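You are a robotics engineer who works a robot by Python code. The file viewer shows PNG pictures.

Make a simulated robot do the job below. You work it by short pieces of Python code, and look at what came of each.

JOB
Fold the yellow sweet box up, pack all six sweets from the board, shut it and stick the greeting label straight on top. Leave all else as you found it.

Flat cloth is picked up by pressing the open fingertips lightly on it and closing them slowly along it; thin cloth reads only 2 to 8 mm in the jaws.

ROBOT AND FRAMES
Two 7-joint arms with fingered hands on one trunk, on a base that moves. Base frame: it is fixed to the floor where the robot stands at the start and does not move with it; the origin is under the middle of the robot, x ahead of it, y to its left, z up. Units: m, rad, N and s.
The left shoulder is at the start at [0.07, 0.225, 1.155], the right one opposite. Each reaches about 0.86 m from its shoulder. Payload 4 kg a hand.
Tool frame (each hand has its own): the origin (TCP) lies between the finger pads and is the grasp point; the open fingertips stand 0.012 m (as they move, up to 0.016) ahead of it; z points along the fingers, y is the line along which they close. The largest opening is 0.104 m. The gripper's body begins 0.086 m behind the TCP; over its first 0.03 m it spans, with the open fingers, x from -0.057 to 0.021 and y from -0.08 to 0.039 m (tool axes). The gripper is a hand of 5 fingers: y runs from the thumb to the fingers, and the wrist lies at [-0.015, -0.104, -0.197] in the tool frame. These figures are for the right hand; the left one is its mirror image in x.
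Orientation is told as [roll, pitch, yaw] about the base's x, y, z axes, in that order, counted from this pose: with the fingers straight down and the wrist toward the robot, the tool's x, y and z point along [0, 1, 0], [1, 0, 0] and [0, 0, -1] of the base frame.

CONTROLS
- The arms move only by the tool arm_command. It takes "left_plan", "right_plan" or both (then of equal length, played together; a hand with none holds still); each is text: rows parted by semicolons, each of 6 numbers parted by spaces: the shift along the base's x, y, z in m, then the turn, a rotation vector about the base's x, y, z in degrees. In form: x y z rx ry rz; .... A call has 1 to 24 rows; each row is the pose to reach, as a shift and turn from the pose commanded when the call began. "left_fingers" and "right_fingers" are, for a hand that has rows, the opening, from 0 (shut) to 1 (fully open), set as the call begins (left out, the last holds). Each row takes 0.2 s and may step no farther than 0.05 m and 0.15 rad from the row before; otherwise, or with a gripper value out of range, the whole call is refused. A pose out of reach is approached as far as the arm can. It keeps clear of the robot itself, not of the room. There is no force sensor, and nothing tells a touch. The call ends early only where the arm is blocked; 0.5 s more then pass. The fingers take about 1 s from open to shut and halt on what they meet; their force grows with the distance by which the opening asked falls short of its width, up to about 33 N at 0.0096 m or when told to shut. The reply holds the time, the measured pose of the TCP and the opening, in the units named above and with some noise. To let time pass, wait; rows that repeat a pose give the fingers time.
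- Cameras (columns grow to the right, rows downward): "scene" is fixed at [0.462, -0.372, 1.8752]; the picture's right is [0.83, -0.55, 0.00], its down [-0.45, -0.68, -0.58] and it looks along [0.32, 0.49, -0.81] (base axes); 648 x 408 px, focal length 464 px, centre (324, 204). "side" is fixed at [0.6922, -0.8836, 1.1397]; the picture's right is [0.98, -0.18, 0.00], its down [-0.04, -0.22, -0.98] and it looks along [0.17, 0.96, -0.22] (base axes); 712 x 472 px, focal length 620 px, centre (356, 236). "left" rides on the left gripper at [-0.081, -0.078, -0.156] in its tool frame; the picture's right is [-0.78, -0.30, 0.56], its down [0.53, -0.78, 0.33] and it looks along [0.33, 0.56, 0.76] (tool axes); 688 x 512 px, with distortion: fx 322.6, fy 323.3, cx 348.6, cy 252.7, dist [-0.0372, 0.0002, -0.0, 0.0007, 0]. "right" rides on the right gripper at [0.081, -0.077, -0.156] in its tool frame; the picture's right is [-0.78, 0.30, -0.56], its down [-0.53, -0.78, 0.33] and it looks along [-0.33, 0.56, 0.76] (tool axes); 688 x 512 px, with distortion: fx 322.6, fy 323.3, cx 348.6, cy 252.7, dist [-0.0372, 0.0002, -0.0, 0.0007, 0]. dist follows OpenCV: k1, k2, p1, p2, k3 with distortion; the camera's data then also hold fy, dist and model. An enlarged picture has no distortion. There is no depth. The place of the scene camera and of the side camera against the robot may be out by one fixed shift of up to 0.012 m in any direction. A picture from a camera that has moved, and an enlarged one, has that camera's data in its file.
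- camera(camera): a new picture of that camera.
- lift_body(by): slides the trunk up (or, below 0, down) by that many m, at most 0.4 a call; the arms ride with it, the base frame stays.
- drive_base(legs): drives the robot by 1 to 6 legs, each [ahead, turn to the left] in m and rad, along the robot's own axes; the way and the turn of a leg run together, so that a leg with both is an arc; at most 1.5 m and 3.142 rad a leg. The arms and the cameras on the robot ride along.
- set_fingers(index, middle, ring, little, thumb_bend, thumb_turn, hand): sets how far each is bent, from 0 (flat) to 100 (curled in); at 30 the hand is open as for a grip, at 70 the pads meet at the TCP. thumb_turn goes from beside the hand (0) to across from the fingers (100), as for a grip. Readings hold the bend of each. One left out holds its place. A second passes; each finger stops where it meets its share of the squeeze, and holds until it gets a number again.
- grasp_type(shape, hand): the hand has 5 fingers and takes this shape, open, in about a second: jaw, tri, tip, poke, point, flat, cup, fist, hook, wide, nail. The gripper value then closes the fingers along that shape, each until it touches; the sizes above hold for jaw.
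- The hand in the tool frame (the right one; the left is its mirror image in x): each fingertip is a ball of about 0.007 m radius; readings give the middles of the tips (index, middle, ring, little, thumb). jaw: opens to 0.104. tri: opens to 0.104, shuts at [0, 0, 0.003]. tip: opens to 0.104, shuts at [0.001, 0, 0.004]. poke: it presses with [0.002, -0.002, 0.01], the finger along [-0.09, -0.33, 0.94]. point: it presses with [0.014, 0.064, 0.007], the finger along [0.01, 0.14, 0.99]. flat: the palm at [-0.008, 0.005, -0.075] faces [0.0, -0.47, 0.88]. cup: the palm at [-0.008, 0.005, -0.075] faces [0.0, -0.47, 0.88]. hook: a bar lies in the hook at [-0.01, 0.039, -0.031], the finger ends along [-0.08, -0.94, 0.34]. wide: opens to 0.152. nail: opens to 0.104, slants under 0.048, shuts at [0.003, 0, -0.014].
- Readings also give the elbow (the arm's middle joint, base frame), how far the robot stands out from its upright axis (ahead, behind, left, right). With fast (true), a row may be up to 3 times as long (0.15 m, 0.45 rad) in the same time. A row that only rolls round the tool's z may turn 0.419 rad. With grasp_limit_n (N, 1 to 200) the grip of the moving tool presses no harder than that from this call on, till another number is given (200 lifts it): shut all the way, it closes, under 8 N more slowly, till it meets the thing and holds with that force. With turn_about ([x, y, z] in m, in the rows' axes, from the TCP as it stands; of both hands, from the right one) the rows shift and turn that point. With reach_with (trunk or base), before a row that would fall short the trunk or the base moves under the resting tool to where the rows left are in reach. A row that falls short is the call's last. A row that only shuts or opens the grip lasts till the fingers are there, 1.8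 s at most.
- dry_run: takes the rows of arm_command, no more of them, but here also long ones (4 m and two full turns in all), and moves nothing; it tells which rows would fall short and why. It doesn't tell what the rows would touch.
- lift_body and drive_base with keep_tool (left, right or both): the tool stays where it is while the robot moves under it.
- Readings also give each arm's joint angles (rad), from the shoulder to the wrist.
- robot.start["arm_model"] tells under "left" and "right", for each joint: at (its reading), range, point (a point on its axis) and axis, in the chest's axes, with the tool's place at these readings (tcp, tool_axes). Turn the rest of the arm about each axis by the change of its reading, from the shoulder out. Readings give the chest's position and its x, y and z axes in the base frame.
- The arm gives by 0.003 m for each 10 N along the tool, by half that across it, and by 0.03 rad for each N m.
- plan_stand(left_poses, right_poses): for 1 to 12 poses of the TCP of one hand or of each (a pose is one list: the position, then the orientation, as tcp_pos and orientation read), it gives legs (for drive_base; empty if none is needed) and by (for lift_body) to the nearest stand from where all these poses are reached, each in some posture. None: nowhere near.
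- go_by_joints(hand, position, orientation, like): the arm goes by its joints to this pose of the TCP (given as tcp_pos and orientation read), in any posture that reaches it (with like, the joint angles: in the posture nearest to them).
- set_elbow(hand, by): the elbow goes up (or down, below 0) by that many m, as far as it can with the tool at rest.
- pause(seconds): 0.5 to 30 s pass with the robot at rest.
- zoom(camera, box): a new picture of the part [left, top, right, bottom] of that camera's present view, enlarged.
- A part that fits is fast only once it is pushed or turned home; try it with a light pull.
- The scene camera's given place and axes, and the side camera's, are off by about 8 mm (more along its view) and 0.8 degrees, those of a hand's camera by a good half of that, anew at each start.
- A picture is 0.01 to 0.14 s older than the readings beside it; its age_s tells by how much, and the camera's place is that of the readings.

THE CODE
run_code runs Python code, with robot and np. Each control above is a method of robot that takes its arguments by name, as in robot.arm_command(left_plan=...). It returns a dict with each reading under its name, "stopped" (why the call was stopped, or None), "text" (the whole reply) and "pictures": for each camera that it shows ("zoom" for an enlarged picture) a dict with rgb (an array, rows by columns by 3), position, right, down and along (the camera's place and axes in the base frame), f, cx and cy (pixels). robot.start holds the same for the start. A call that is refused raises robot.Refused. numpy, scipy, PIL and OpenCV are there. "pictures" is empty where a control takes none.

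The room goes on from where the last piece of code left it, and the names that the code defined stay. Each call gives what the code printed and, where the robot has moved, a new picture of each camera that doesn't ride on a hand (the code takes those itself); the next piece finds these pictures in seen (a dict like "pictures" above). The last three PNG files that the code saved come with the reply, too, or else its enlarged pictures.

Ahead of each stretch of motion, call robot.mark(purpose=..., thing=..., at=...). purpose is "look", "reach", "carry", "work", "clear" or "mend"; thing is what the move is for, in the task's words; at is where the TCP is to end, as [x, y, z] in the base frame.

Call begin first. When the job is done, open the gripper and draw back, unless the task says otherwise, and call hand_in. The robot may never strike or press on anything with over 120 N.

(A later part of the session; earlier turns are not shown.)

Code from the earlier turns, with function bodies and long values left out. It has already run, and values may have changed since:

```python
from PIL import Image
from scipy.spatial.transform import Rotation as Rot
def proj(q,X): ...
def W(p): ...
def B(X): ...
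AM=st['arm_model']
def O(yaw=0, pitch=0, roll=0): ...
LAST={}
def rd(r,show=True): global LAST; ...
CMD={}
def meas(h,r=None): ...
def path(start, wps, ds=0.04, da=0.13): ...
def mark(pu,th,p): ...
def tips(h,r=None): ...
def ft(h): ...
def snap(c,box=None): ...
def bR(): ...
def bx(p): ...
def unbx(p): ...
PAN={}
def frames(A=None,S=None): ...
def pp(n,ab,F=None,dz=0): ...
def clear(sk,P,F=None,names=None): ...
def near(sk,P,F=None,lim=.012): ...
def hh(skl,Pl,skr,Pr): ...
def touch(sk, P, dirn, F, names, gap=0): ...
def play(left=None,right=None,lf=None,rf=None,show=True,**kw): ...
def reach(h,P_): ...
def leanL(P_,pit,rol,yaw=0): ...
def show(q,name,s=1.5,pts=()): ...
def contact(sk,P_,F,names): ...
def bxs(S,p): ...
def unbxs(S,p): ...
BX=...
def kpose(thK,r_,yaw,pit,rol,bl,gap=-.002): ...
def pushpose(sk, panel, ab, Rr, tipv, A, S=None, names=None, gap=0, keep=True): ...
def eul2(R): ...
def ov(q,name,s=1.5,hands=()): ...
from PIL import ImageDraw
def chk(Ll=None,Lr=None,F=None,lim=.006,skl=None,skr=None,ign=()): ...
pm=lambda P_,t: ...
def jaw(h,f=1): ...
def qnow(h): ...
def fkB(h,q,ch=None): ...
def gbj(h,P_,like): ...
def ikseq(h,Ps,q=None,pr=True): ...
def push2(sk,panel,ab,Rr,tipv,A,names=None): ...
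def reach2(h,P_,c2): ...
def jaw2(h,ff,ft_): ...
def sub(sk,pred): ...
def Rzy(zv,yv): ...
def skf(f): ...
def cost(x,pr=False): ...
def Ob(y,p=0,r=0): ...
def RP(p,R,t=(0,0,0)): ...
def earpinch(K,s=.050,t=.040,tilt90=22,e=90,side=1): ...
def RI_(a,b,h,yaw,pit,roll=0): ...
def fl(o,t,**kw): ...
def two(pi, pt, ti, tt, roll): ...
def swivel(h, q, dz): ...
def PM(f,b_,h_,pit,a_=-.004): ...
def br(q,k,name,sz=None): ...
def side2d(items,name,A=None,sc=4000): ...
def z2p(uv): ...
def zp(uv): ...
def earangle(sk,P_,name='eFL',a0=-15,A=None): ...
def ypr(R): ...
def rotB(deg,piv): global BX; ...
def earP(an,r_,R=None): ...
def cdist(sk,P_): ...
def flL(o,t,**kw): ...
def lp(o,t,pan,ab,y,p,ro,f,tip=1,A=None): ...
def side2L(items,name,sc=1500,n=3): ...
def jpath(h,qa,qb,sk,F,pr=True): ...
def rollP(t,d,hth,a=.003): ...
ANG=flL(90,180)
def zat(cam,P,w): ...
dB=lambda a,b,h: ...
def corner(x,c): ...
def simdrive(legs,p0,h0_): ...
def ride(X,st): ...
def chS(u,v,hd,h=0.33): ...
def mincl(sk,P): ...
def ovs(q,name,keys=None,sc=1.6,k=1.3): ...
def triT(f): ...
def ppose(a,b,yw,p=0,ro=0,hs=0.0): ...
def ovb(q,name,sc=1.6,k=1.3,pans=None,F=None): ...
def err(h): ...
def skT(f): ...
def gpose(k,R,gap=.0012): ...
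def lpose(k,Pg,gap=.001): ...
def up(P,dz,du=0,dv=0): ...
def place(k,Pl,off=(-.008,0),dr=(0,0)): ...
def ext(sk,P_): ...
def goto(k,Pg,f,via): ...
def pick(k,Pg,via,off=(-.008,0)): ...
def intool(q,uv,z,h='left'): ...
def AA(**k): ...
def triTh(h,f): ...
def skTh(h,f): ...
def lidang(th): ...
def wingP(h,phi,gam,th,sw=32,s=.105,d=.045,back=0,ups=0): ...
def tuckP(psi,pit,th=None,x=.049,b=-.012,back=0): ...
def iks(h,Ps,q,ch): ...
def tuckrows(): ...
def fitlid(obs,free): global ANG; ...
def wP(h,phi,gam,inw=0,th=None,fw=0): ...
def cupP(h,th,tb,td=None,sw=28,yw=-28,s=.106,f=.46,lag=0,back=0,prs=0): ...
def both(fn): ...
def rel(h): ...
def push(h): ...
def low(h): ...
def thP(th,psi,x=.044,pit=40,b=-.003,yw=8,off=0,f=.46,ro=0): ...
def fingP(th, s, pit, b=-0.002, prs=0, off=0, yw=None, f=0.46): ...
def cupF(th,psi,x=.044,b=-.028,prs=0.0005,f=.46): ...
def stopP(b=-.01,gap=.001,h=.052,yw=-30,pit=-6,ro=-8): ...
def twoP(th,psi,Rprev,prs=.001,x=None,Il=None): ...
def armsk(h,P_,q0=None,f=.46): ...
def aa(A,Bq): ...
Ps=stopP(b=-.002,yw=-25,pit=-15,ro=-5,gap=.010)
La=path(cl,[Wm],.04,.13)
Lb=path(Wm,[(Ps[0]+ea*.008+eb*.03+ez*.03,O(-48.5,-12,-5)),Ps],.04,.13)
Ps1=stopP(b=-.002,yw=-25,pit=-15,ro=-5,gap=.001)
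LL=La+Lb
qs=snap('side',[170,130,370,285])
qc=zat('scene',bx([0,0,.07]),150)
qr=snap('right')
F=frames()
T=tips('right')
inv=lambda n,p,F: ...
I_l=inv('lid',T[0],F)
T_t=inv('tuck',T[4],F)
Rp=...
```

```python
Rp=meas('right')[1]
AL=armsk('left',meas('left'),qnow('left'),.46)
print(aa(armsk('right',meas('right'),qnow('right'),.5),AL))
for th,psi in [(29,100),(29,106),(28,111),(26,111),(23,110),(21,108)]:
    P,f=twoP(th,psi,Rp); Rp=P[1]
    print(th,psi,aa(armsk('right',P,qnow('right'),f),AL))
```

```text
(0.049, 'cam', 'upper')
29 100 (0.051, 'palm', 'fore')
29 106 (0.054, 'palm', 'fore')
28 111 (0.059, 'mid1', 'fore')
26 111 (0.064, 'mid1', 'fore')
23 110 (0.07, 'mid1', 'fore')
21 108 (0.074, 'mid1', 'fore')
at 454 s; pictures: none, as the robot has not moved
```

```python
Rp=meas('right')[1]; offR=np.array([.0030,-.0006,-.0012])
L=[]
for th,psi in [(29,99),(29,104),(28.7,108),(28.5,111)]:
    P,f=twoP(th,psi,Rp); Rp=P[1]; L.append((P[0]+offR,P[1]))
print(f)
mark('work','tuck of the sweet box lid',L[-1][0])
r=play(right=L,rf=round(f,3))
qs=snap('side',[170,130,370,285]); ovb(qs,'a.png',sc=1.4,pans=['F','K','lid','tuck'],F=frames(AA(lid=lidang(28.5),tuck=111)))
qr=snap('right'); ovb(qr,'c.png',sc=1.5,pans=['F','K','lid','tuck'],F=frames(AA(lid=lidang(28.5),tuck=111)))
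print(unbx(tips('right')).round(4)); print(unbx(tips('left')).round(4))
```

```text
0.46811126570921285
t 455.2 stopped: None chest [-0.437 -0.127  0.335]
  left [ 0.211  -0.0639  0.0474] ypr [-48.6 -14.8  -5.1] w 0.0476 q [ 1.51  0.3  -1.71  0.99  1.76 -1.04 -0.17] el [-0.05  0.17  0.31]
  right [0.0599 0.0083 0.1238] ypr [17.  37.4 -0.1] w 0.042 q [ 1.59  0.01 -1.97  1.96  0.15 -1.57  1.96] el [-0.04 -0.34  0.33]
  err right [-0.0022  0.0009  0.0019] [ 0.   0.4 -0.1]
[[-0.04    0.0107  0.1372]
 [-0.0272 -0.0031  0.1367]
 [-0.067  -0.0582  0.1682]
 [-0.0632 -0.0702  0.1722]
 [-0.0701 -0.0245  0.1045]]
[[ 0.1383 -0.039   0.0373]
 [ 0.1457 -0.0225  0.035 ]
 [ 0.1341  0.0062  0.101 ]
 [ 0.1396  0.0164  0.106 ]
 [ 0.0874 -0.0051  0.0523]]
at 455 s; pictures: scene, side, a.png, c.png
```

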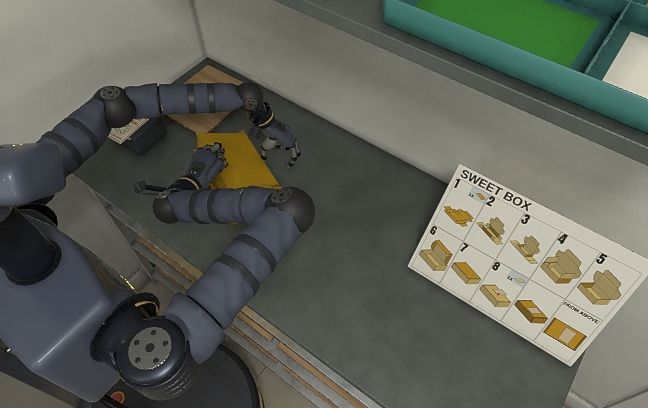

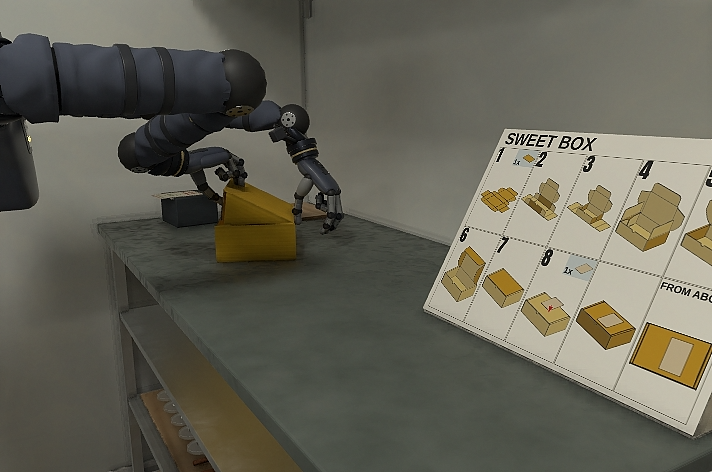

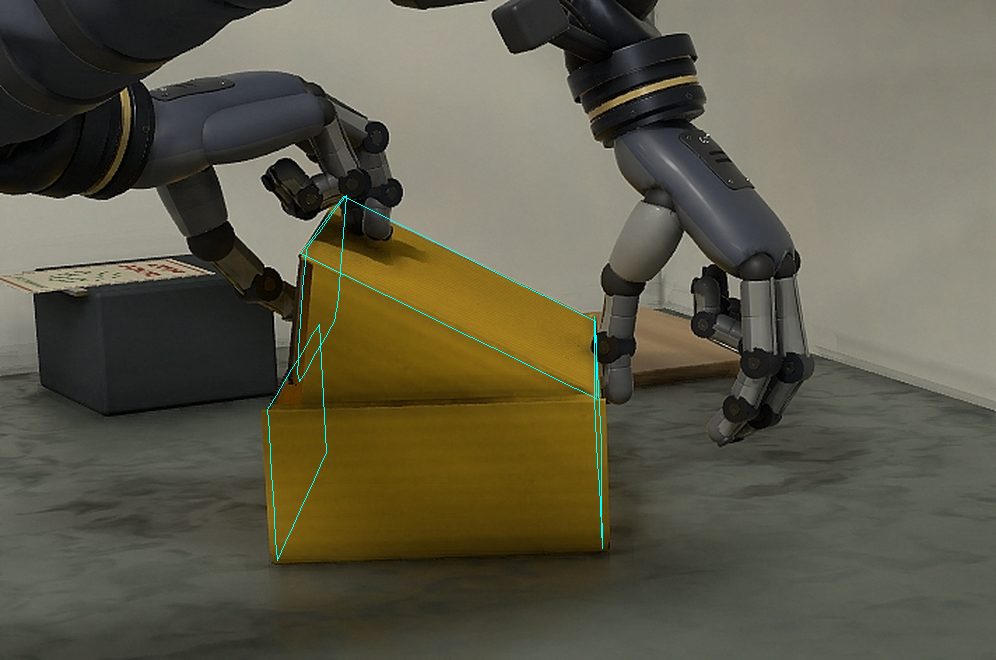

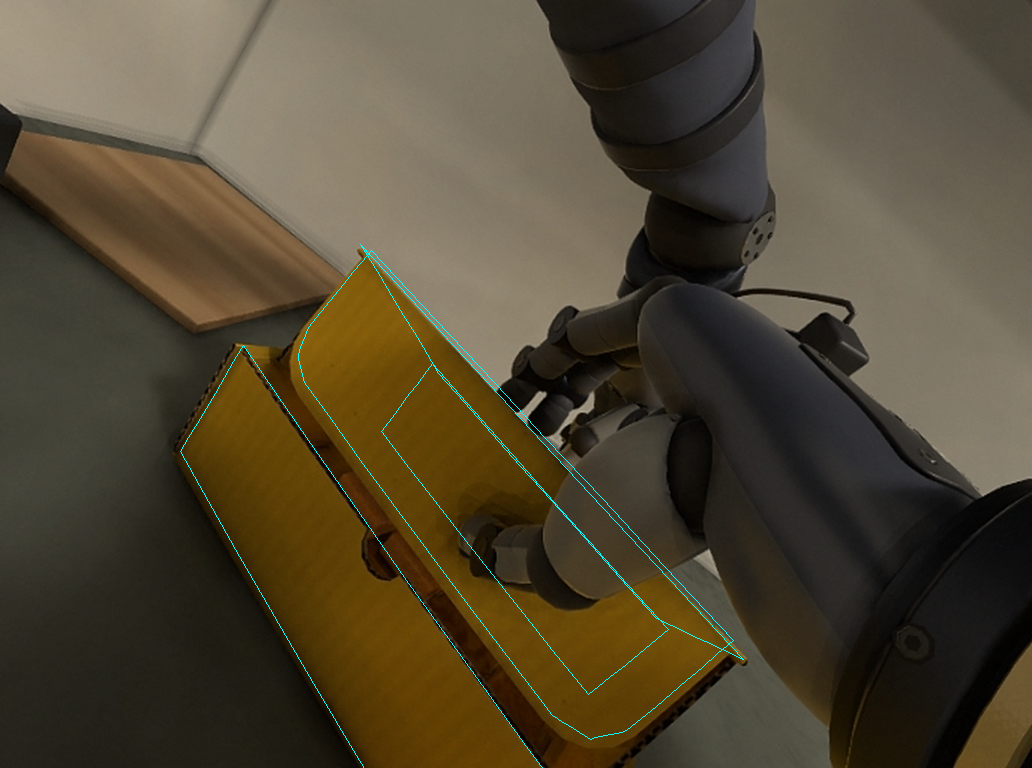

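```python
ANG['tuck']=108; ANG['lid']=lidang(28.5)
q1=snap('right',[130,210,330,360]); q2=snap('right',[230,340,460,511]); q3=snap('side',[205,175,275,245])
for q,n in [(q1,'a.png'),(q2,'b.png'),(q3,'c.png')]:
    Image.fromarray(np.clip(q['rgb'].astype(float)*2.0,0,255).astype('uint8')).save(n)
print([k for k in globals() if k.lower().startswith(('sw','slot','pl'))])
```

```text
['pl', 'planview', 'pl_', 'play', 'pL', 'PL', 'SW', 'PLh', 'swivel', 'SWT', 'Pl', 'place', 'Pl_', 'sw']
at 455 s; pictures: a.png, b.png, c.png
```

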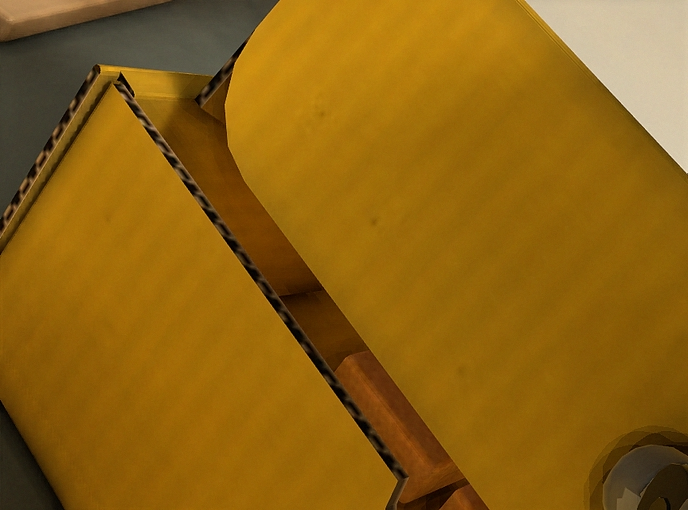

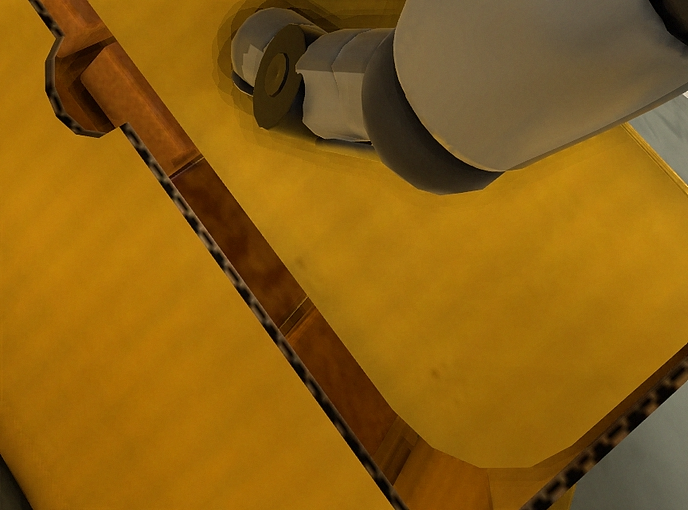

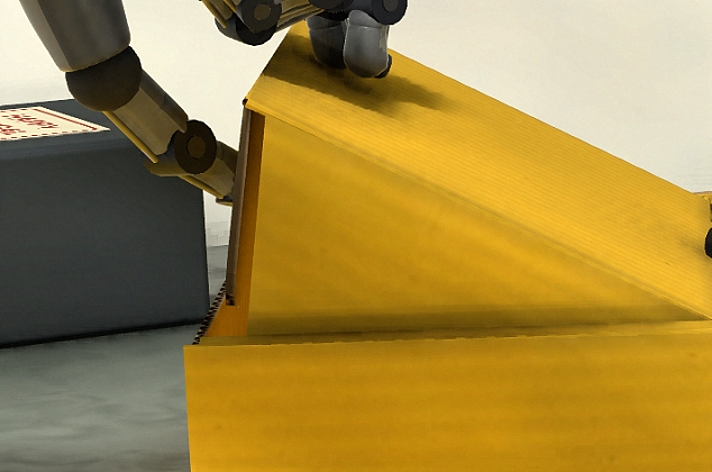

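```python
F=frames(); hinge=pp('K',(.147,0),F,-.0015); eb=bR()[:,1]; ea=bR()[:,0]
def rh(P,deg):
    Rr=Rot.from_rotvec(-eb*np.radians(deg)).as_matrix(); return (hinge+Rr@(P[0]-hinge),Rr@P[1])
fR=.468
print(unbx(triTh('right',fR)@meas('right')[1].T+meas('right')[0]).round(4)); print(unbx(tips('right')).round(4))
T=tips('right'); print(inv('lid',T[0],F),inv('lid',T[1],F),inv('tuck',T[4],F))
for d in (4,8):
    P=rh(meas('right'),d); Rr=rh((T[4],np.eye(3)),d)[0]
    print(P[0].round(4),ypr(P[1]),unbx(Rr).round(4))
print(AM['right']['range'])
_=ikseq('right',[rh(CMD['right'],d) for d in (4,8)])
```

```text
[[-0.037   0.0125  0.1398]
 [-0.0253 -0.0011  0.1398]
 [-0.066  -0.0558  0.1633]
 [-0.0616 -0.0678  0.1674]
 [-0.0703 -0.0279  0.1016]]
[[-0.04    0.0107  0.1372]
 [-0.0272 -0.0031  0.1367]
 [-0.067  -0.0582  0.1682]
 [-0.0632 -0.0702  0.1722]
 [-0.0701 -0.0245  0.1045]]
[ 0.2801  0.0107 -0.0062] [ 0.2687 -0.0031 -0.0119] [ 0.334  -0.0245 -0.0086]
[0.0567 0.0097 0.1148] [19. 40. -3.] [-0.0722 -0.0245  0.0943]
[0.0541 0.0109 0.1056] [22. 43. -7.] [-0.0736 -0.0245  0.084 ]
[[-1.15192, 2.96706], [-0.40143, 2.56563], [-2.56563, 2.56563], [0.03491, 2.51327], [-2.86234, 2.86234], [-2.00713, 2.00713], [-3.00197, 3.00197]]
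   [ 1.57 -0.02 -2.03  1.94  0.08 -1.61  1.97] 0.0 [-0.04 -0.33  0.33] 0.395
   [ 1.55 -0.06 -2.08  1.92  0.02 -1.66  1.97] 0.0 [-0.04 -0.31  0.32] 0.401
at 455 s; pictures: none, as the robot has not moved
```

```python
r=robot.camera(camera='right'); print(r['text'][:1500]); print(list(r.keys()))
try: print(unbx(tips('right',r)).round(4))
except Exception as e: print(e)
```

```text
taken
['stopped', 'text', 'taken', 'pictures']
'right_tcp_pos'
at 455 s; pictures: none, as the robot has not moved
```

```python
q3=snap('side',[205,165,275,212]); im=Image.fromarray(np.clip(q3['rgb'].astype(float)*1.6,0,255).astype('uint8')); d=ImageDraw.Draw(im)
Ta=triTh('right',fR)@meas('right')[1].T+meas('right')[0]; Tb=tips('right')
for TT,c in ((Ta,(0,255,0)),(Tb,(255,0,0))):
    for i in (0,1,4):
        X=W(TT[i]); p=proj(q3,X)[0]; rr=.007/np.linalg.norm(X-q3['o'])*q3['f']; d.ellipse([p[0]-rr,p[1]-rr,p[0]+rr,p[1]+rr],outline=c)
im.save('a.png'); print(LAST['text'])
```

```text
clock: 455.2
left_tcp_pos: [0.8246, 0.415, 0.871]
left_orientation: [-0.089, 0.259, -0.509]
left_gripper_width: 0.0476
left_shape: tri
left_bend: [52.0, 51.0, 95.0, 96.0, 52.0, 100.0]
left_fingertips: [[-0.0092, 0.0313, 0.003], [0.009, 0.0316, 0.0036], [0.0249, -0.0072, -0.056], [0.0359, -0.0078, -0.062], [0.0001, -0.031, 0.0031]]
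left_joint angles: [1.506, 0.295, -1.707, 0.988, 1.758, -1.038, -0.173]
left_elbow: [0.5014, 0.5542, 1.134]
right_tcp_pos: [0.658, 0.4328, 0.9474]
right_orientation: [-0.001, -0.652, 0.637]
right_gripper_width: 0.042
right_shape: tri
right_bend: [53.0, 55.0, 99.0, 100.0, 54.0, 100.0]
right_fingertips: [[0.0095, 0.0273, 0.004], [-0.0093, 0.0276, 0.0048], [-0.0252, -0.0058, -0.0603], [-0.0368, -0.0073, -0.0665], [0.0025, -0.0289, 0.0022]]
right_joint angles: [1.588, 0.014, -1.969, 1.958, 0.152, -1.566, 1.957]
right_elbow: [0.6798, 0.0735, 1.155]
right joints allow a turn about the tool's z of: [1.222, -2.618]
trunk travel left (down, up): [-0.652, 0.288]
robot x, y, heading: [0.2324, 0.1385, 0.342]
stands out: [0.728, 0.27, 0.375, 0.308]
chest position: [0.2351, 0.1395, 1.1584]
chest axes: [[0.9417, 0.3364, 0.0], [-0.3364, 0.9417, 0.0002], [0.0001, -0.0002, 1.0]]
at 455 s; pictures: a.png
```

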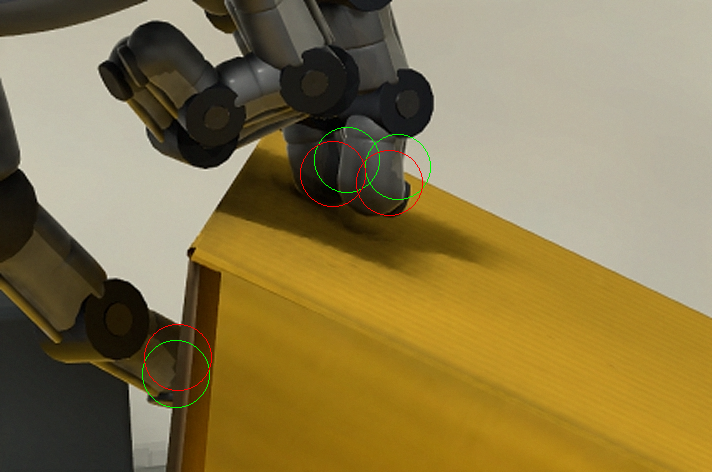

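```python
C0=CMD['right']; L=[rh(C0,d) for d in (2.7,5.4,8)]
mark('work','lid of the sweet box',L[-1][0])
r=play(right=L)
Fx=frames(AA(lid=lidang(20.5),tuck=108))
qs=snap('side',[170,130,370,285]); ovb(qs,'a.png',sc=1.4,pans=['F','K','lid','tuck'],F=Fx)
qr=snap('right'); ovb(qr,'c.png',sc=1.5,pans=['F','K','lid'],F=Fx)
print(unbx(tips('right')).round(4)); print(unbx(tips('left')).round(4))
```

```text
t 456.3 stopped: None chest [-0.437 -0.126  0.335]
  left [ 0.2113 -0.0636  0.0463] ypr [-48.7 -14.7  -5. ] w 0.0488 q [ 1.51  0.3  -1.71  0.99  1.76 -1.04 -0.17] el [-0.05  0.18  0.31]
  right [0.054  0.0116 0.1058] ypr [21.7 43.3 -7.5] w 0.043 q [ 1.52 -0.04 -2.04  1.92 -0.   -1.67  1.91] el [-0.04 -0.32  0.31]
  err right [-0.0024  0.0017  0.0018] [-0.1  0.2 -0.4]
Traceback (most recent call last):
  File "code302", line 4, in <module>
    Fx=frames(AA(lid=lidang(20.5),tuck=108))
  File "code28", line 25, in frames
    F['base']=hinge(EDGE,(0,-1,0),S.get('tilt',0))@Tm(Rot.from_euler('z',S['th'],degrees=True).as_matrix(),S['c'])
              ~~~~~^^^^^^^^^^^^^^^^^^^^^^^^^^^^^^^
TypeError: 'numpy.ndarray' object is not callable
at 456 s; pictures: scene, side
```

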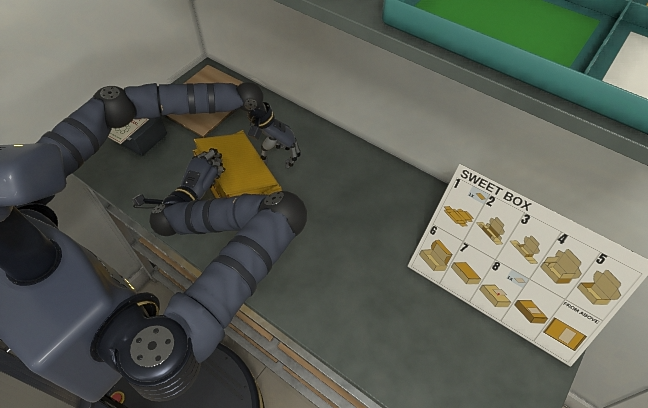

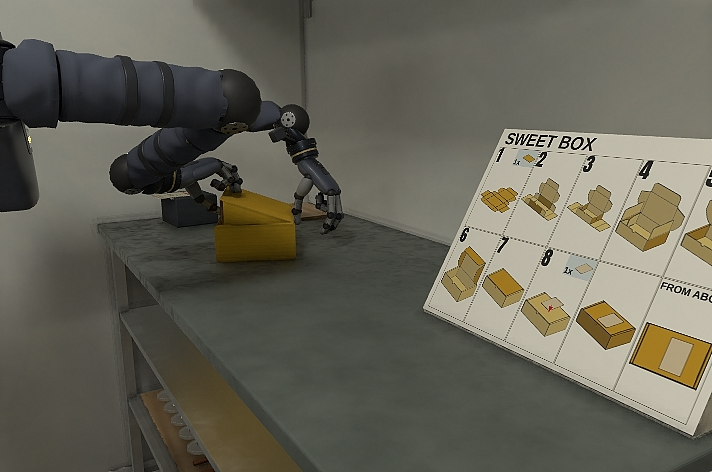

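```python
import linecache,re
HG=hinge.copy()
src=''.join(linecache.getlines('code28')); m=re.search(r'^def hinge.*?(?=^\S)',src,re.S|re.M); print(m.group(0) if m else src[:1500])
exec(m.group(0),globals())
def rh(P,deg):
    Rr=Rot.from_rotvec(-eb*np.radians(deg)).as_matrix(); return (HG+Rr@(P[0]-HG),Rr@P[1])
Fx=frames(AA(lid=lidang(20.5),tuck=108))
qs=snap('side',[170,130,370,285]); ovb(qs,'a.png',sc=1.4,pans=['F','K','lid','tuck'],F=Fx)
qr=snap('right'); ovb(qr,'c.png',sc=1.5,pans=['F','K','lid'],F=Fx)
print(unbx(tips('right')).round(4)); print(unbx(tips('left')).round(4))
```

```text
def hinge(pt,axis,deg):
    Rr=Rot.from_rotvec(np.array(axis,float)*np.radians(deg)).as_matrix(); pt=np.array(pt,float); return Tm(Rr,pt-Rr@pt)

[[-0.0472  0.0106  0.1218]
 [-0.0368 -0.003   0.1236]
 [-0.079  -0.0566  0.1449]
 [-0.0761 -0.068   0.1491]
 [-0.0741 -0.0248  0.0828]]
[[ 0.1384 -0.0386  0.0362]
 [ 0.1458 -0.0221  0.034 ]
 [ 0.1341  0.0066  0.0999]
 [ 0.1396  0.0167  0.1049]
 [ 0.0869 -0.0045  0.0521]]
at 456 s; pictures: a.png, c.png
```

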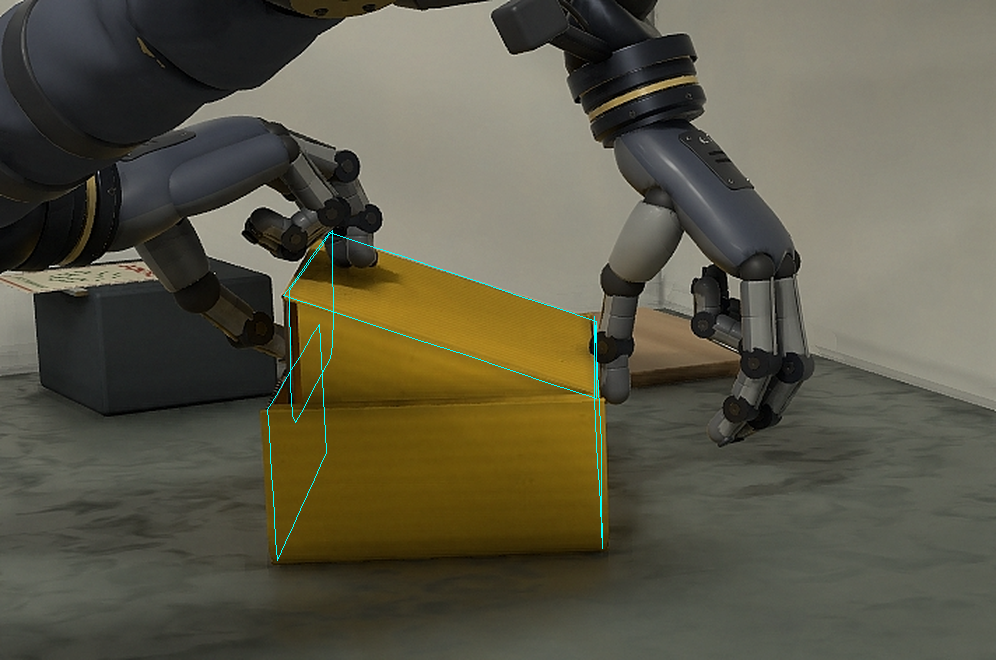

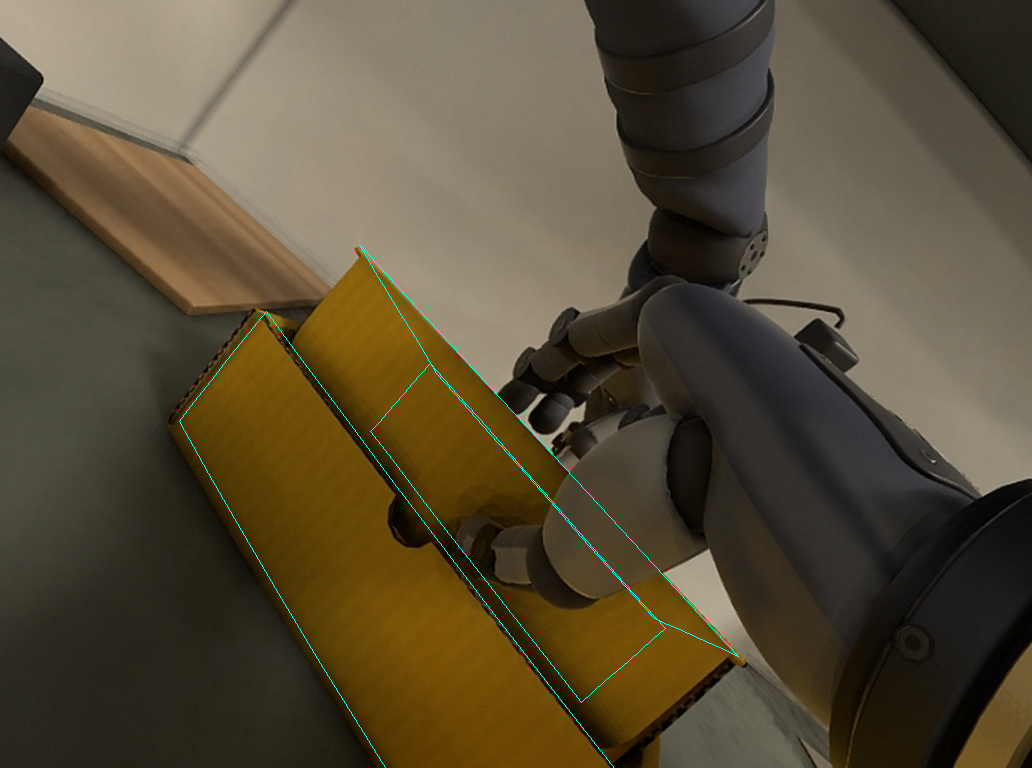

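```python
ANG['lid']=lidang(20.5); ANG['tuck']=106; BX['c']=np.array([0.1122,-0.0011,0.])
F=frames(); T=tips('right'); print(inv('lid',T[0],F),inv('lid',T[1],F))
from scipy.spatial.transform import Slerp
Rm=meas('right')[1]; Rend=O(8,14,0)
sl=Slerp([0,1],Rot.from_matrix([Rm,Rend]))
tt=triTh('right',.45)
def shutP(th,t,s,b,prs):
    Fq=frames(AA(lid=lidang(th))); R=sl(t).as_matrix(); Tq=tt[:2]@R.T
    n=Fq['lid'][:3,2]; es=Fq['lid'][:3,0]; eb_=Fq['lid'][:3,1]
    p=pp('lid',(.147+s,b),Fq,-.010+prs)
    return p-max(Tq@n)*n-(Tq[0]@es)*es-(Tq[0]@eb_)*eb_,R
AL=armsk('left',meas('left'),qnow('left'),.46)
seqS=[]; q=qnow('right')
for th,t,s,b,prs in [(20.3,.2,.130,.011,.002),(19.5,.42,.129,.011,.002),(17,.64,.128,.011,.002),(13,.84,.127,.011,.002),(8,1,.126,.011,.002),(4,1,.1255,.011,.002),(0,1,.125,.011,.002),(-1,1,.125,.011,.003)]:
    P=shutP(th,t,s,b,prs); seqS.append(P); Fq=frames(AA(lid=lidang(th),tuck=90+th*.7))
    A=armsk('right',P,q,.45); q=A[3]
    print(th,P[0].round(4),ypr(P[1]),'thumb',unbx(P[0]+P[1]@tt[4]).round(4),aa(A,AL),q.round(2))
    print('     ',near(skTh('right',.45),P,Fq,.008))
print(meas('right')[0],CMD['right'][0])
```

```text
[ 0.2792  0.0105 -0.0079] [ 0.2701 -0.0031 -0.0132]
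20.3 [0.0523 0.0103 0.1058] [18. 38. -5.] thumb [-0.0766 -0.0293  0.0841] (0.071, 'palm', 'fore') [ 1.51 -0.03 -1.97  1.92  0.12 -1.65  1.88]
      {'F': (0.0054, 'th2'), 'lid': (-0.002, 'idx3'), 'tuck': (-0.0016, 'th2')}
19.5 [0.0503 0.0111 0.1066] [15. 31. -3.] thumb [-0.0814 -0.0297  0.0877] (0.063, 'cam', 'upper') [ 1.51 -0.02 -1.89  1.91  0.25 -1.63  1.84]
      {'lid': (-0.002, 'idx3'), 'tuck': (0.0031, 'th2')}
17 [0.0476 0.0124 0.1042] [12. 25. -2.] thumb [-0.0869 -0.0296  0.0882] (0.046, 'cam', 'upper') [ 1.5  -0.02 -1.82  1.88  0.38 -1.62  1.81]
      {'lid': (-0.002, 'idx3'), 'tuck': (0.0076, 'th2')}
13 [0.0447 0.0141 0.0984] [10. 19. -1.] thumb [-0.0921 -0.0291  0.0854] (0.037, 'cam', 'upper') [ 1.49 -0.02 -1.76  1.84  0.48 -1.61  1.78]
      {'lid': (-0.002, 'idx3')}
8 [0.0424 0.0155 0.0899] [ 8. 14. -0.] thumb [-0.0961 -0.0285  0.0794] (0.03, 'cam', 'upper') [ 1.47 -0.03 -1.73  1.8   0.55 -1.6   1.75]
      {'lid': (-0.002, 'idx3')}
4 [0.0416 0.0158 0.0812] [ 8. 14. -0.] thumb [-0.0969 -0.0285  0.0706] (0.036, 'cam', 'upper') [ 1.45 -0.03 -1.74  1.79  0.54 -1.59  1.76]
      {'lid': (-0.002, 'idx3')}
0 [0.0414 0.0159 0.0724] [ 8. 14. -0.] thumb [-0.0972 -0.0285  0.0619] (0.043, 'cam', 'upper') [ 1.44 -0.03 -1.76  1.78  0.52 -1.58  1.77]
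      {'lid': (-0.002, 'idx3')}
-1 [0.0413 0.016  0.0694] [ 8. 14. -0.] thumb [-0.0973 -0.0285  0.0589] (0.045, 'cam', 'upper') [ 1.44 -0.03 -1.76  1.78  0.52 -1.58  1.77]
      {'lid': (-0.003, 'mid3')}
[0.054  0.0116 0.1058] [0.0565 0.0099 0.104 ]
at 456 s; pictures: none, as the robot has not moved
```

```python
Rend=O(11,20,0); sl=Slerp([0,1],Rot.from_matrix([Rm,Rend]))
off0=CMD['right'][0]-meas('right')[0]
L=[]; q=qnow('right')
for th,t,s,b,prs,k in [(20.3,.25,.130,.011,.002,.7),(19.3,.52,.129,.011,.002,.3),(16.5,.78,.128,.011,.002,0),(12.5,.95,.127,.011,.002,0),(8,1,.1265,.011,.002,0),(4,1,.1265,.011,.002,0),(1.5,1,.1265,.011,.002,0),(0,1,.1265,.011,.003,0)]:
    P=shutP(th,t,s,b,prs); P=(P[0]+k*off0,P[1]); L.append(P); Fq=frames(AA(lid=lidang(th),tuck=90+th*.7))
    A=armsk('right',P,q,.45); q=A[3]
    print(th,P[0].round(4),'thumb',unbx(P[0]+P[1]@tt[4]).round(4),aa(A,AL),near(skTh('right',.47),P,Fq,.008))
mark('work','lid of the sweet box',L[-1][0])
r=play(right=L)
Fx=frames(AA(lid=lidang(0),tuck=90))
qs=snap('side',[170,130,370,285]); ovb(qs,'a.png',sc=1.4,pans=['F','K','lid'],F=Fx)
qr=snap('right'); ovb(qr,'c.png',sc=1.5,pans=['F','lid'],F=Fx)
print(unbx(tips('right')).round(4)); print(unbx(tips('left')).round(4))
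```

```text
20.3 [0.0541 0.009  0.1045] thumb [-0.0744 -0.0298  0.0829] (0.072, 'palm', 'fore') {'F': (0.0035, 'th2'), 'lid': (-0.0017, 'idx3'), 'tuck': (-0.0034, 'th2')}
19.3 [0.0511 0.0104 0.1056] thumb [-0.0803 -0.0301  0.0866] (0.065, 'palm', 'fore') {'lid': (-0.0015, 'idx3'), 'tuck': (0.0025, 'th2')}
16.5 [0.0475 0.0122 0.1028] thumb [-0.0865 -0.03    0.0866] (0.05, 'cam', 'upper') {'lid': (-0.0014, 'idx3'), 'tuck': (0.0076, 'th2')}
12.5 [0.0451 0.0134 0.096 ] thumb [-0.0905 -0.0299  0.0818] (0.045, 'cam', 'upper') {'lid': (-0.0015, 'idx3')}
8 [0.0432 0.0143 0.0868] thumb [-0.0929 -0.0299  0.0732] (0.049, 'cam', 'upper') {'lid': (-0.0015, 'idx3')}
4 [0.042  0.0148 0.0781] thumb [-0.0943 -0.0299  0.0644] (0.055, 'cam', 'upper') {'lid': (-0.0016, 'idx3')}
1.5 [0.0415 0.015  0.0726] thumb [-0.0949 -0.0299  0.0589] (0.059, 'cam', 'upper') {'lid': (-0.0016, 'idx3')}
0 [0.0413 0.0151 0.0683] thumb [-0.0951 -0.0299  0.0546] (0.063, 'cam', 'upper') {'lid': (-0.0026, 'idx3')}
t 458.4 stopped: None chest [-0.438 -0.129  0.335]
  left [ 0.2101 -0.0632  0.0461] ypr [-48.6 -14.8  -5.2] w 0.0491 q [ 1.51  0.3  -1.71  0.99  1.76 -1.04 -0.17] el [-0.05  0.18  0.31]
  right [0.0397 0.0154 0.0698] ypr [10.9 20.1  0.1] w 0.0483 q [ 1.38 -0.01 -1.78  1.84  0.35 -1.59  1.77] el [-0.04 -0.33  0.27]
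  err right [-0.0016  0.0003  0.0015] [ 0.1 -0.  -0. ]
[[-0.053   0.0109  0.0767]
 [-0.0406 -0.0036  0.077 ]
 [-0.0804 -0.0492  0.1197]
 [-0.0767 -0.0605  0.1252]
 [-0.0975 -0.0303  0.0563]]
[[ 0.1376 -0.0387  0.036 ]
 [ 0.1449 -0.0222  0.0338]
 [ 0.1333  0.0066  0.0997]
 [ 0.1387  0.0167  0.1046]
 [ 0.0846 -0.0041  0.0499]]
at 458 s; pictures: scene, side, a.png, c.png
```

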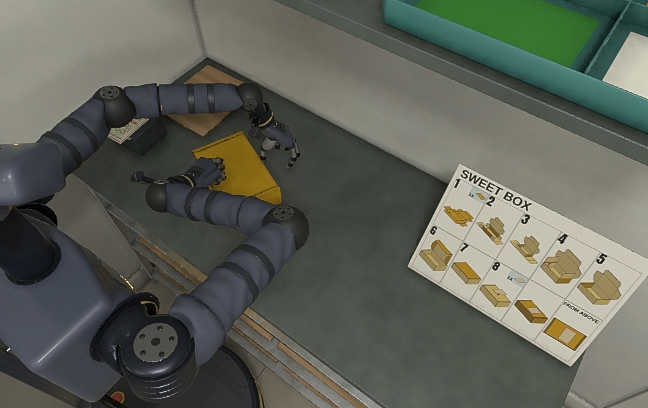

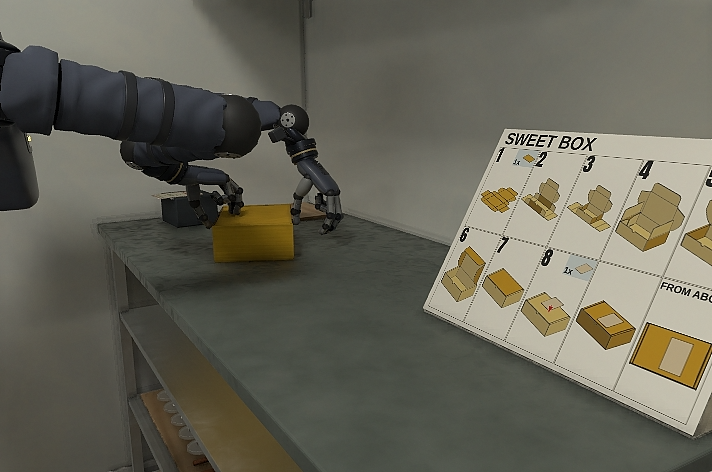

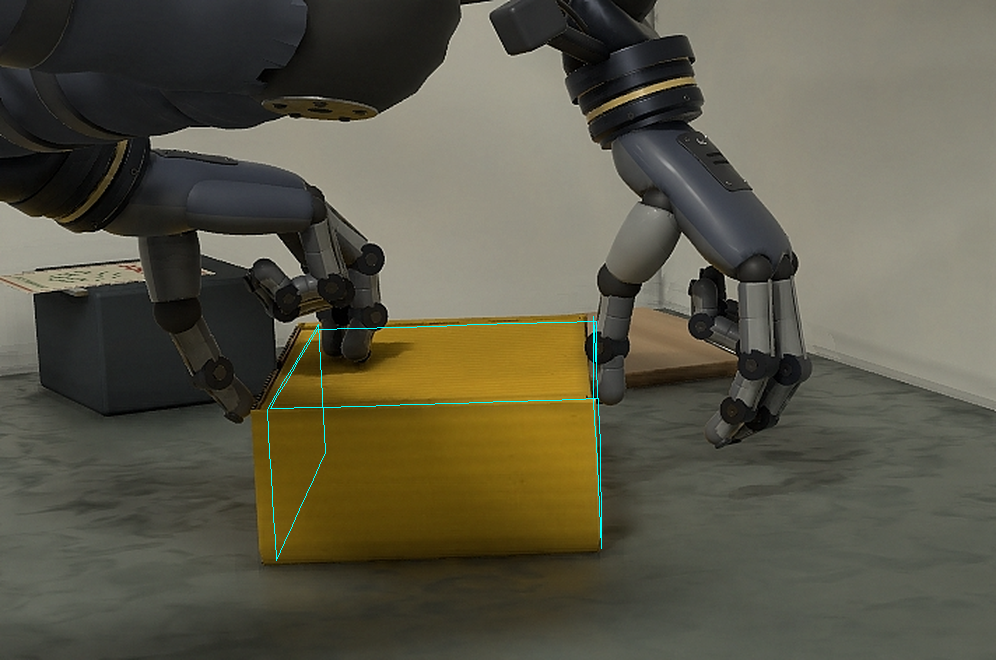

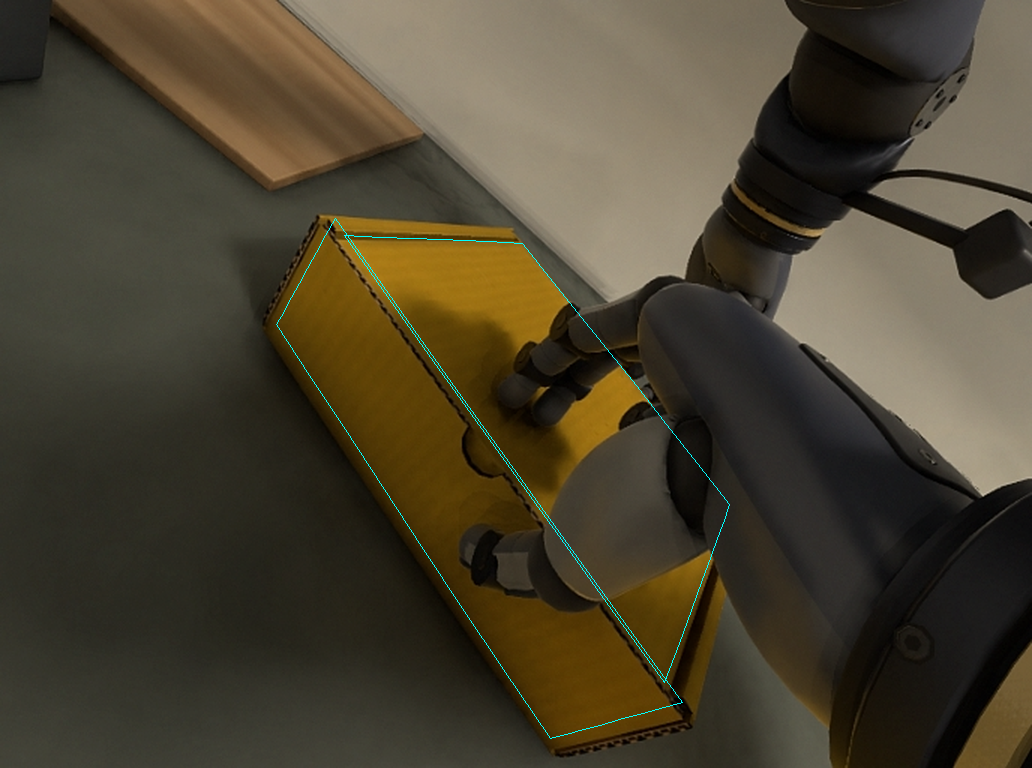

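```python
ANG['lid']=lidang(0); ANG['tuck']=90
q1=snap('side',[160,170,240,223]); q2=snap('scene',[95,100,175,150]); q3=snap('side',[500,250,712,400])
for q,n,k in [(q1,'a.png',1.7),(q2,'b.png',1.5),(q3,'c.png',1.3)]:
    im=Image.fromarray(np.clip(q['rgb'].astype(float)*k,0,255).astype('uint8')); im.resize((int(im.width*1.4),int(im.height*1.4)),Image.LANCZOS).save(n)
for f in (0,.2):
    C,r_,t=skTh('left',f); print(f)
    for nm in sorted(set(t)):
        ii=[i for i,x in enumerate(t) if x==nm]; print('  ',nm,len(ii),C[ii[0]].round(3),C[ii[-1]].round(3),r_[ii[0]],r_[ii[-1]])
```

```text
0
   cam 19 [-0.088 -0.085 -0.168] [-0.   -0.08 -0.16] 0.024 0.008
   idx1 9 [-0.012  0.029 -0.079] [-0.01   0.023 -0.035] 0.0095 0.0088
   idx2 6 [-0.01   0.023 -0.035] [-0.01   0.015 -0.011] 0.0088 0.0078
   idx3 4 [-0.01   0.015 -0.011] [-0.009  0.008  0.004] 0.0078 0.007
   lit1 8 [ 0.047  0.02  -0.081] [ 0.041  0.017 -0.046] 0.0095 0.0088
   lit2 4 [ 0.041  0.017 -0.046] [ 0.038 -0.003 -0.047] 0.0088 0.0078
   lit3 3 [ 0.038 -0.003 -0.047] [ 0.036 -0.008 -0.061] 0.0078 0.007
   mid1 10 [ 0.01   0.036 -0.081] [ 0.01   0.036 -0.032] 0.0095 0.0088
   mid2 6 [ 0.01   0.036 -0.032] [ 0.009  0.021 -0.007] 0.0088 0.0078
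   mid3 4 [ 0.009  0.021 -0.007] [0.009 0.008 0.004] 0.0078 0.007
   palm 59 [-0.002 -0.035 -0.112] [ 0.047  0.02  -0.081] 0.017 0.012
   ring1 10 [ 0.029  0.029 -0.082] [ 0.027  0.025 -0.036] 0.0095 0.0088
   ring2 6 [ 0.027  0.025 -0.036] [ 0.025 -0.002 -0.039] 0.0088 0.0078
   ring3 4 [ 0.025 -0.002 -0.039] [ 0.024 -0.007 -0.055] 0.0078 0.007
   th1 10 [-0.01  -0.028 -0.095] [-0.006 -0.019 -0.051] 0.014 0.013
   th2 12 [-0.006 -0.019 -0.051] [-0.    -0.008  0.003] 0.0098 0.0078
   thenar 8 [-0.008 -0.028 -0.088] [-0.003 -0.026 -0.055] 0.019 0.019
   wrist 19 [ 0.015 -0.053 -0.126] [ 0.015 -0.104 -0.197] 0.034 0.05
0.2
   cam 19 [-0.088 -0.085 -0.168] [-0.   -0.08 -0.16] 0.024 0.008
   idx1 9 [-0.012  0.029 -0.079] [-0.01   0.033 -0.034] 0.0095 0.0088
   idx2 6 [-0.01   0.033 -0.034] [-0.01   0.026 -0.01 ] 0.0088 0.0078
   idx3 4 [-0.01   0.026 -0.01 ] [-0.009  0.018  0.004] 0.0078 0.007
   lit1 8 [ 0.047  0.02  -0.081] [ 0.041  0.017 -0.046] 0.0095 0.0088
   lit2 4 [ 0.041  0.017 -0.046] [ 0.038 -0.003 -0.047] 0.0088 0.0078
   lit3 3 [ 0.038 -0.003 -0.047] [ 0.036 -0.008 -0.061] 0.0078 0.007
   mid1 10 [ 0.01   0.036 -0.081] [ 0.01   0.044 -0.033] 0.0095 0.0088
   mid2 6 [ 0.01   0.044 -0.033] [ 0.009  0.032 -0.007] 0.0088 0.0078
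   mid3 4 [ 0.009  0.032 -0.007] [0.009 0.018 0.004] 0.0078 0.007
   palm 59 [-0.002 -0.035 -0.112] [ 0.047  0.02  -0.081] 0.017 0.012
   ring1 10 [ 0.029  0.029 -0.082] [ 0.027  0.025 -0.036] 0.0095 0.0088
   ring2 6 [ 0.027  0.025 -0.036] [ 0.025 -0.002 -0.039] 0.0088 0.0078
   ring3 4 [ 0.025 -0.002 -0.039] [ 0.024 -0.007 -0.055] 0.0078 0.007
   th1 9 [-0.01  -0.028 -0.095] [-0.006 -0.024 -0.051] 0.014 0.013
   th2 11 [-0.006 -0.024 -0.051] [-0.    -0.019  0.003] 0.0098 0.0078
   thenar 8 [-0.008 -0.028 -0.088] [-0.003 -0.031 -0.055] 0.019 0.019
   wrist 19 [ 0.015 -0.053 -0.126] [ 0.015 -0.104 -0.197] 0.034 0.05
at 458 s; pictures: a.png, b.png, c.png
```

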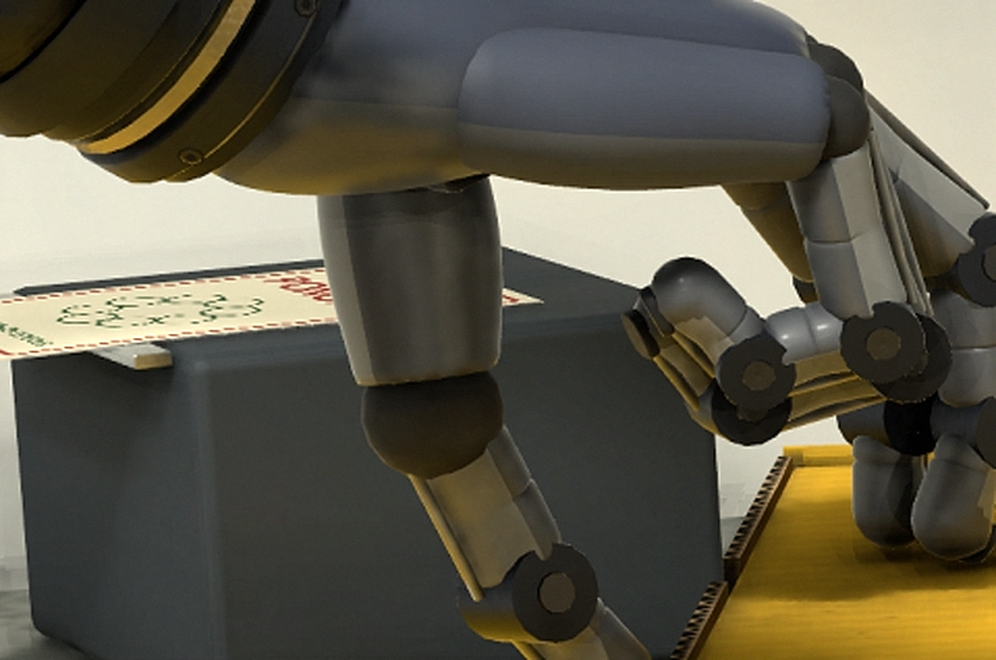

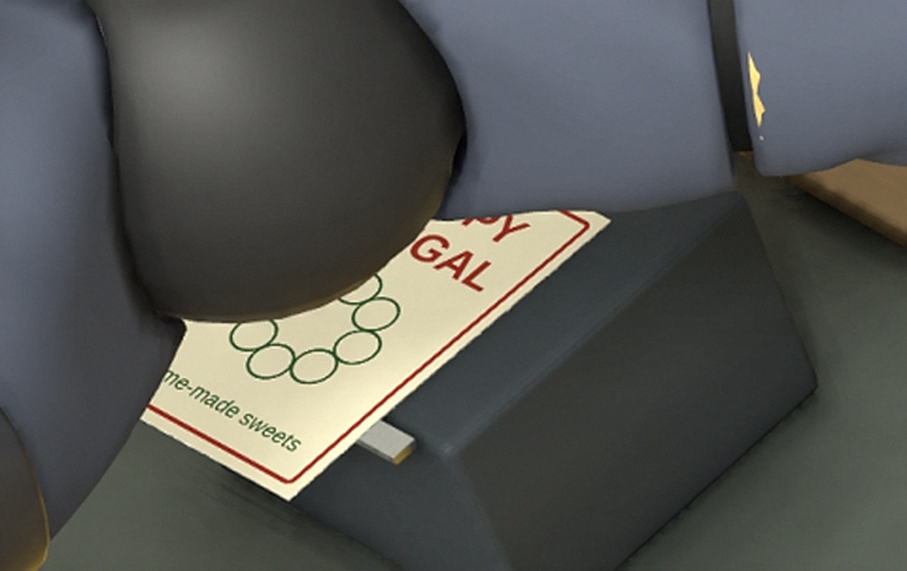

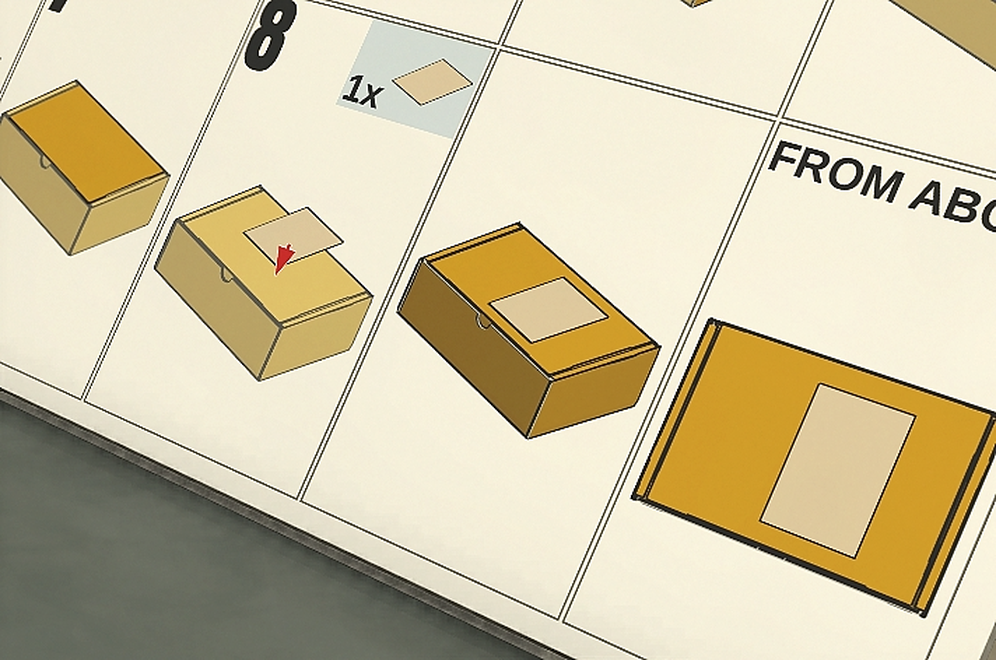

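```python
import cv2
q=snap('side',[625,305,712,385]); im=Image.fromarray(np.clip(q['rgb'].astype(float)*1.3,0,255).astype('uint8')); im.save('a.png'); print(im.size)
q=snap('scene',[535,308,595,358]); im=Image.fromarray(np.clip(q['rgb'].astype(float)*1.3,0,255).astype('uint8')); im.save('b.png'); print(im.size)
Hh=cv2.getPerspectiveTransform(np.float32([[712,320],[1000,413],[925,615],[635,497]]),np.float32([[-.121,.079],[.121,.079],[.121,-.079],[-.121,-.079]]))
print(cv2.perspectiveTransform(np.float32([[[820,383],[915,415],[855,557],[760,521]]]),Hh).round(4))
print(fkB('left',qnow('left'))[1].round(3)); print(AM['left']['range'])
```

```text
(712, 472)
(648, 408)
[[[-0.0152  0.0574]
  [ 0.0631  0.0571]
  [ 0.0597 -0.059 ]
  [-0.0179 -0.0601]]]
[[-0.369  0.026  0.335]
 [-0.369  0.096  0.335]
 [-0.275  0.125  0.329]
 [-0.049  0.175  0.312]
 [ 0.039  0.128  0.296]
 [ 0.199 -0.005  0.261]
 [ 0.21  -0.023  0.21 ]]
[[-1.15192, 2.96706], [-0.40143, 2.56563], [-2.56563, 2.56563], [0.03491, 2.51327], [-2.86234, 2.86234], [-2.00713, 2.00713], [-3.00197, 3.00197]]
at 458 s; pictures: a.png, b.png
```

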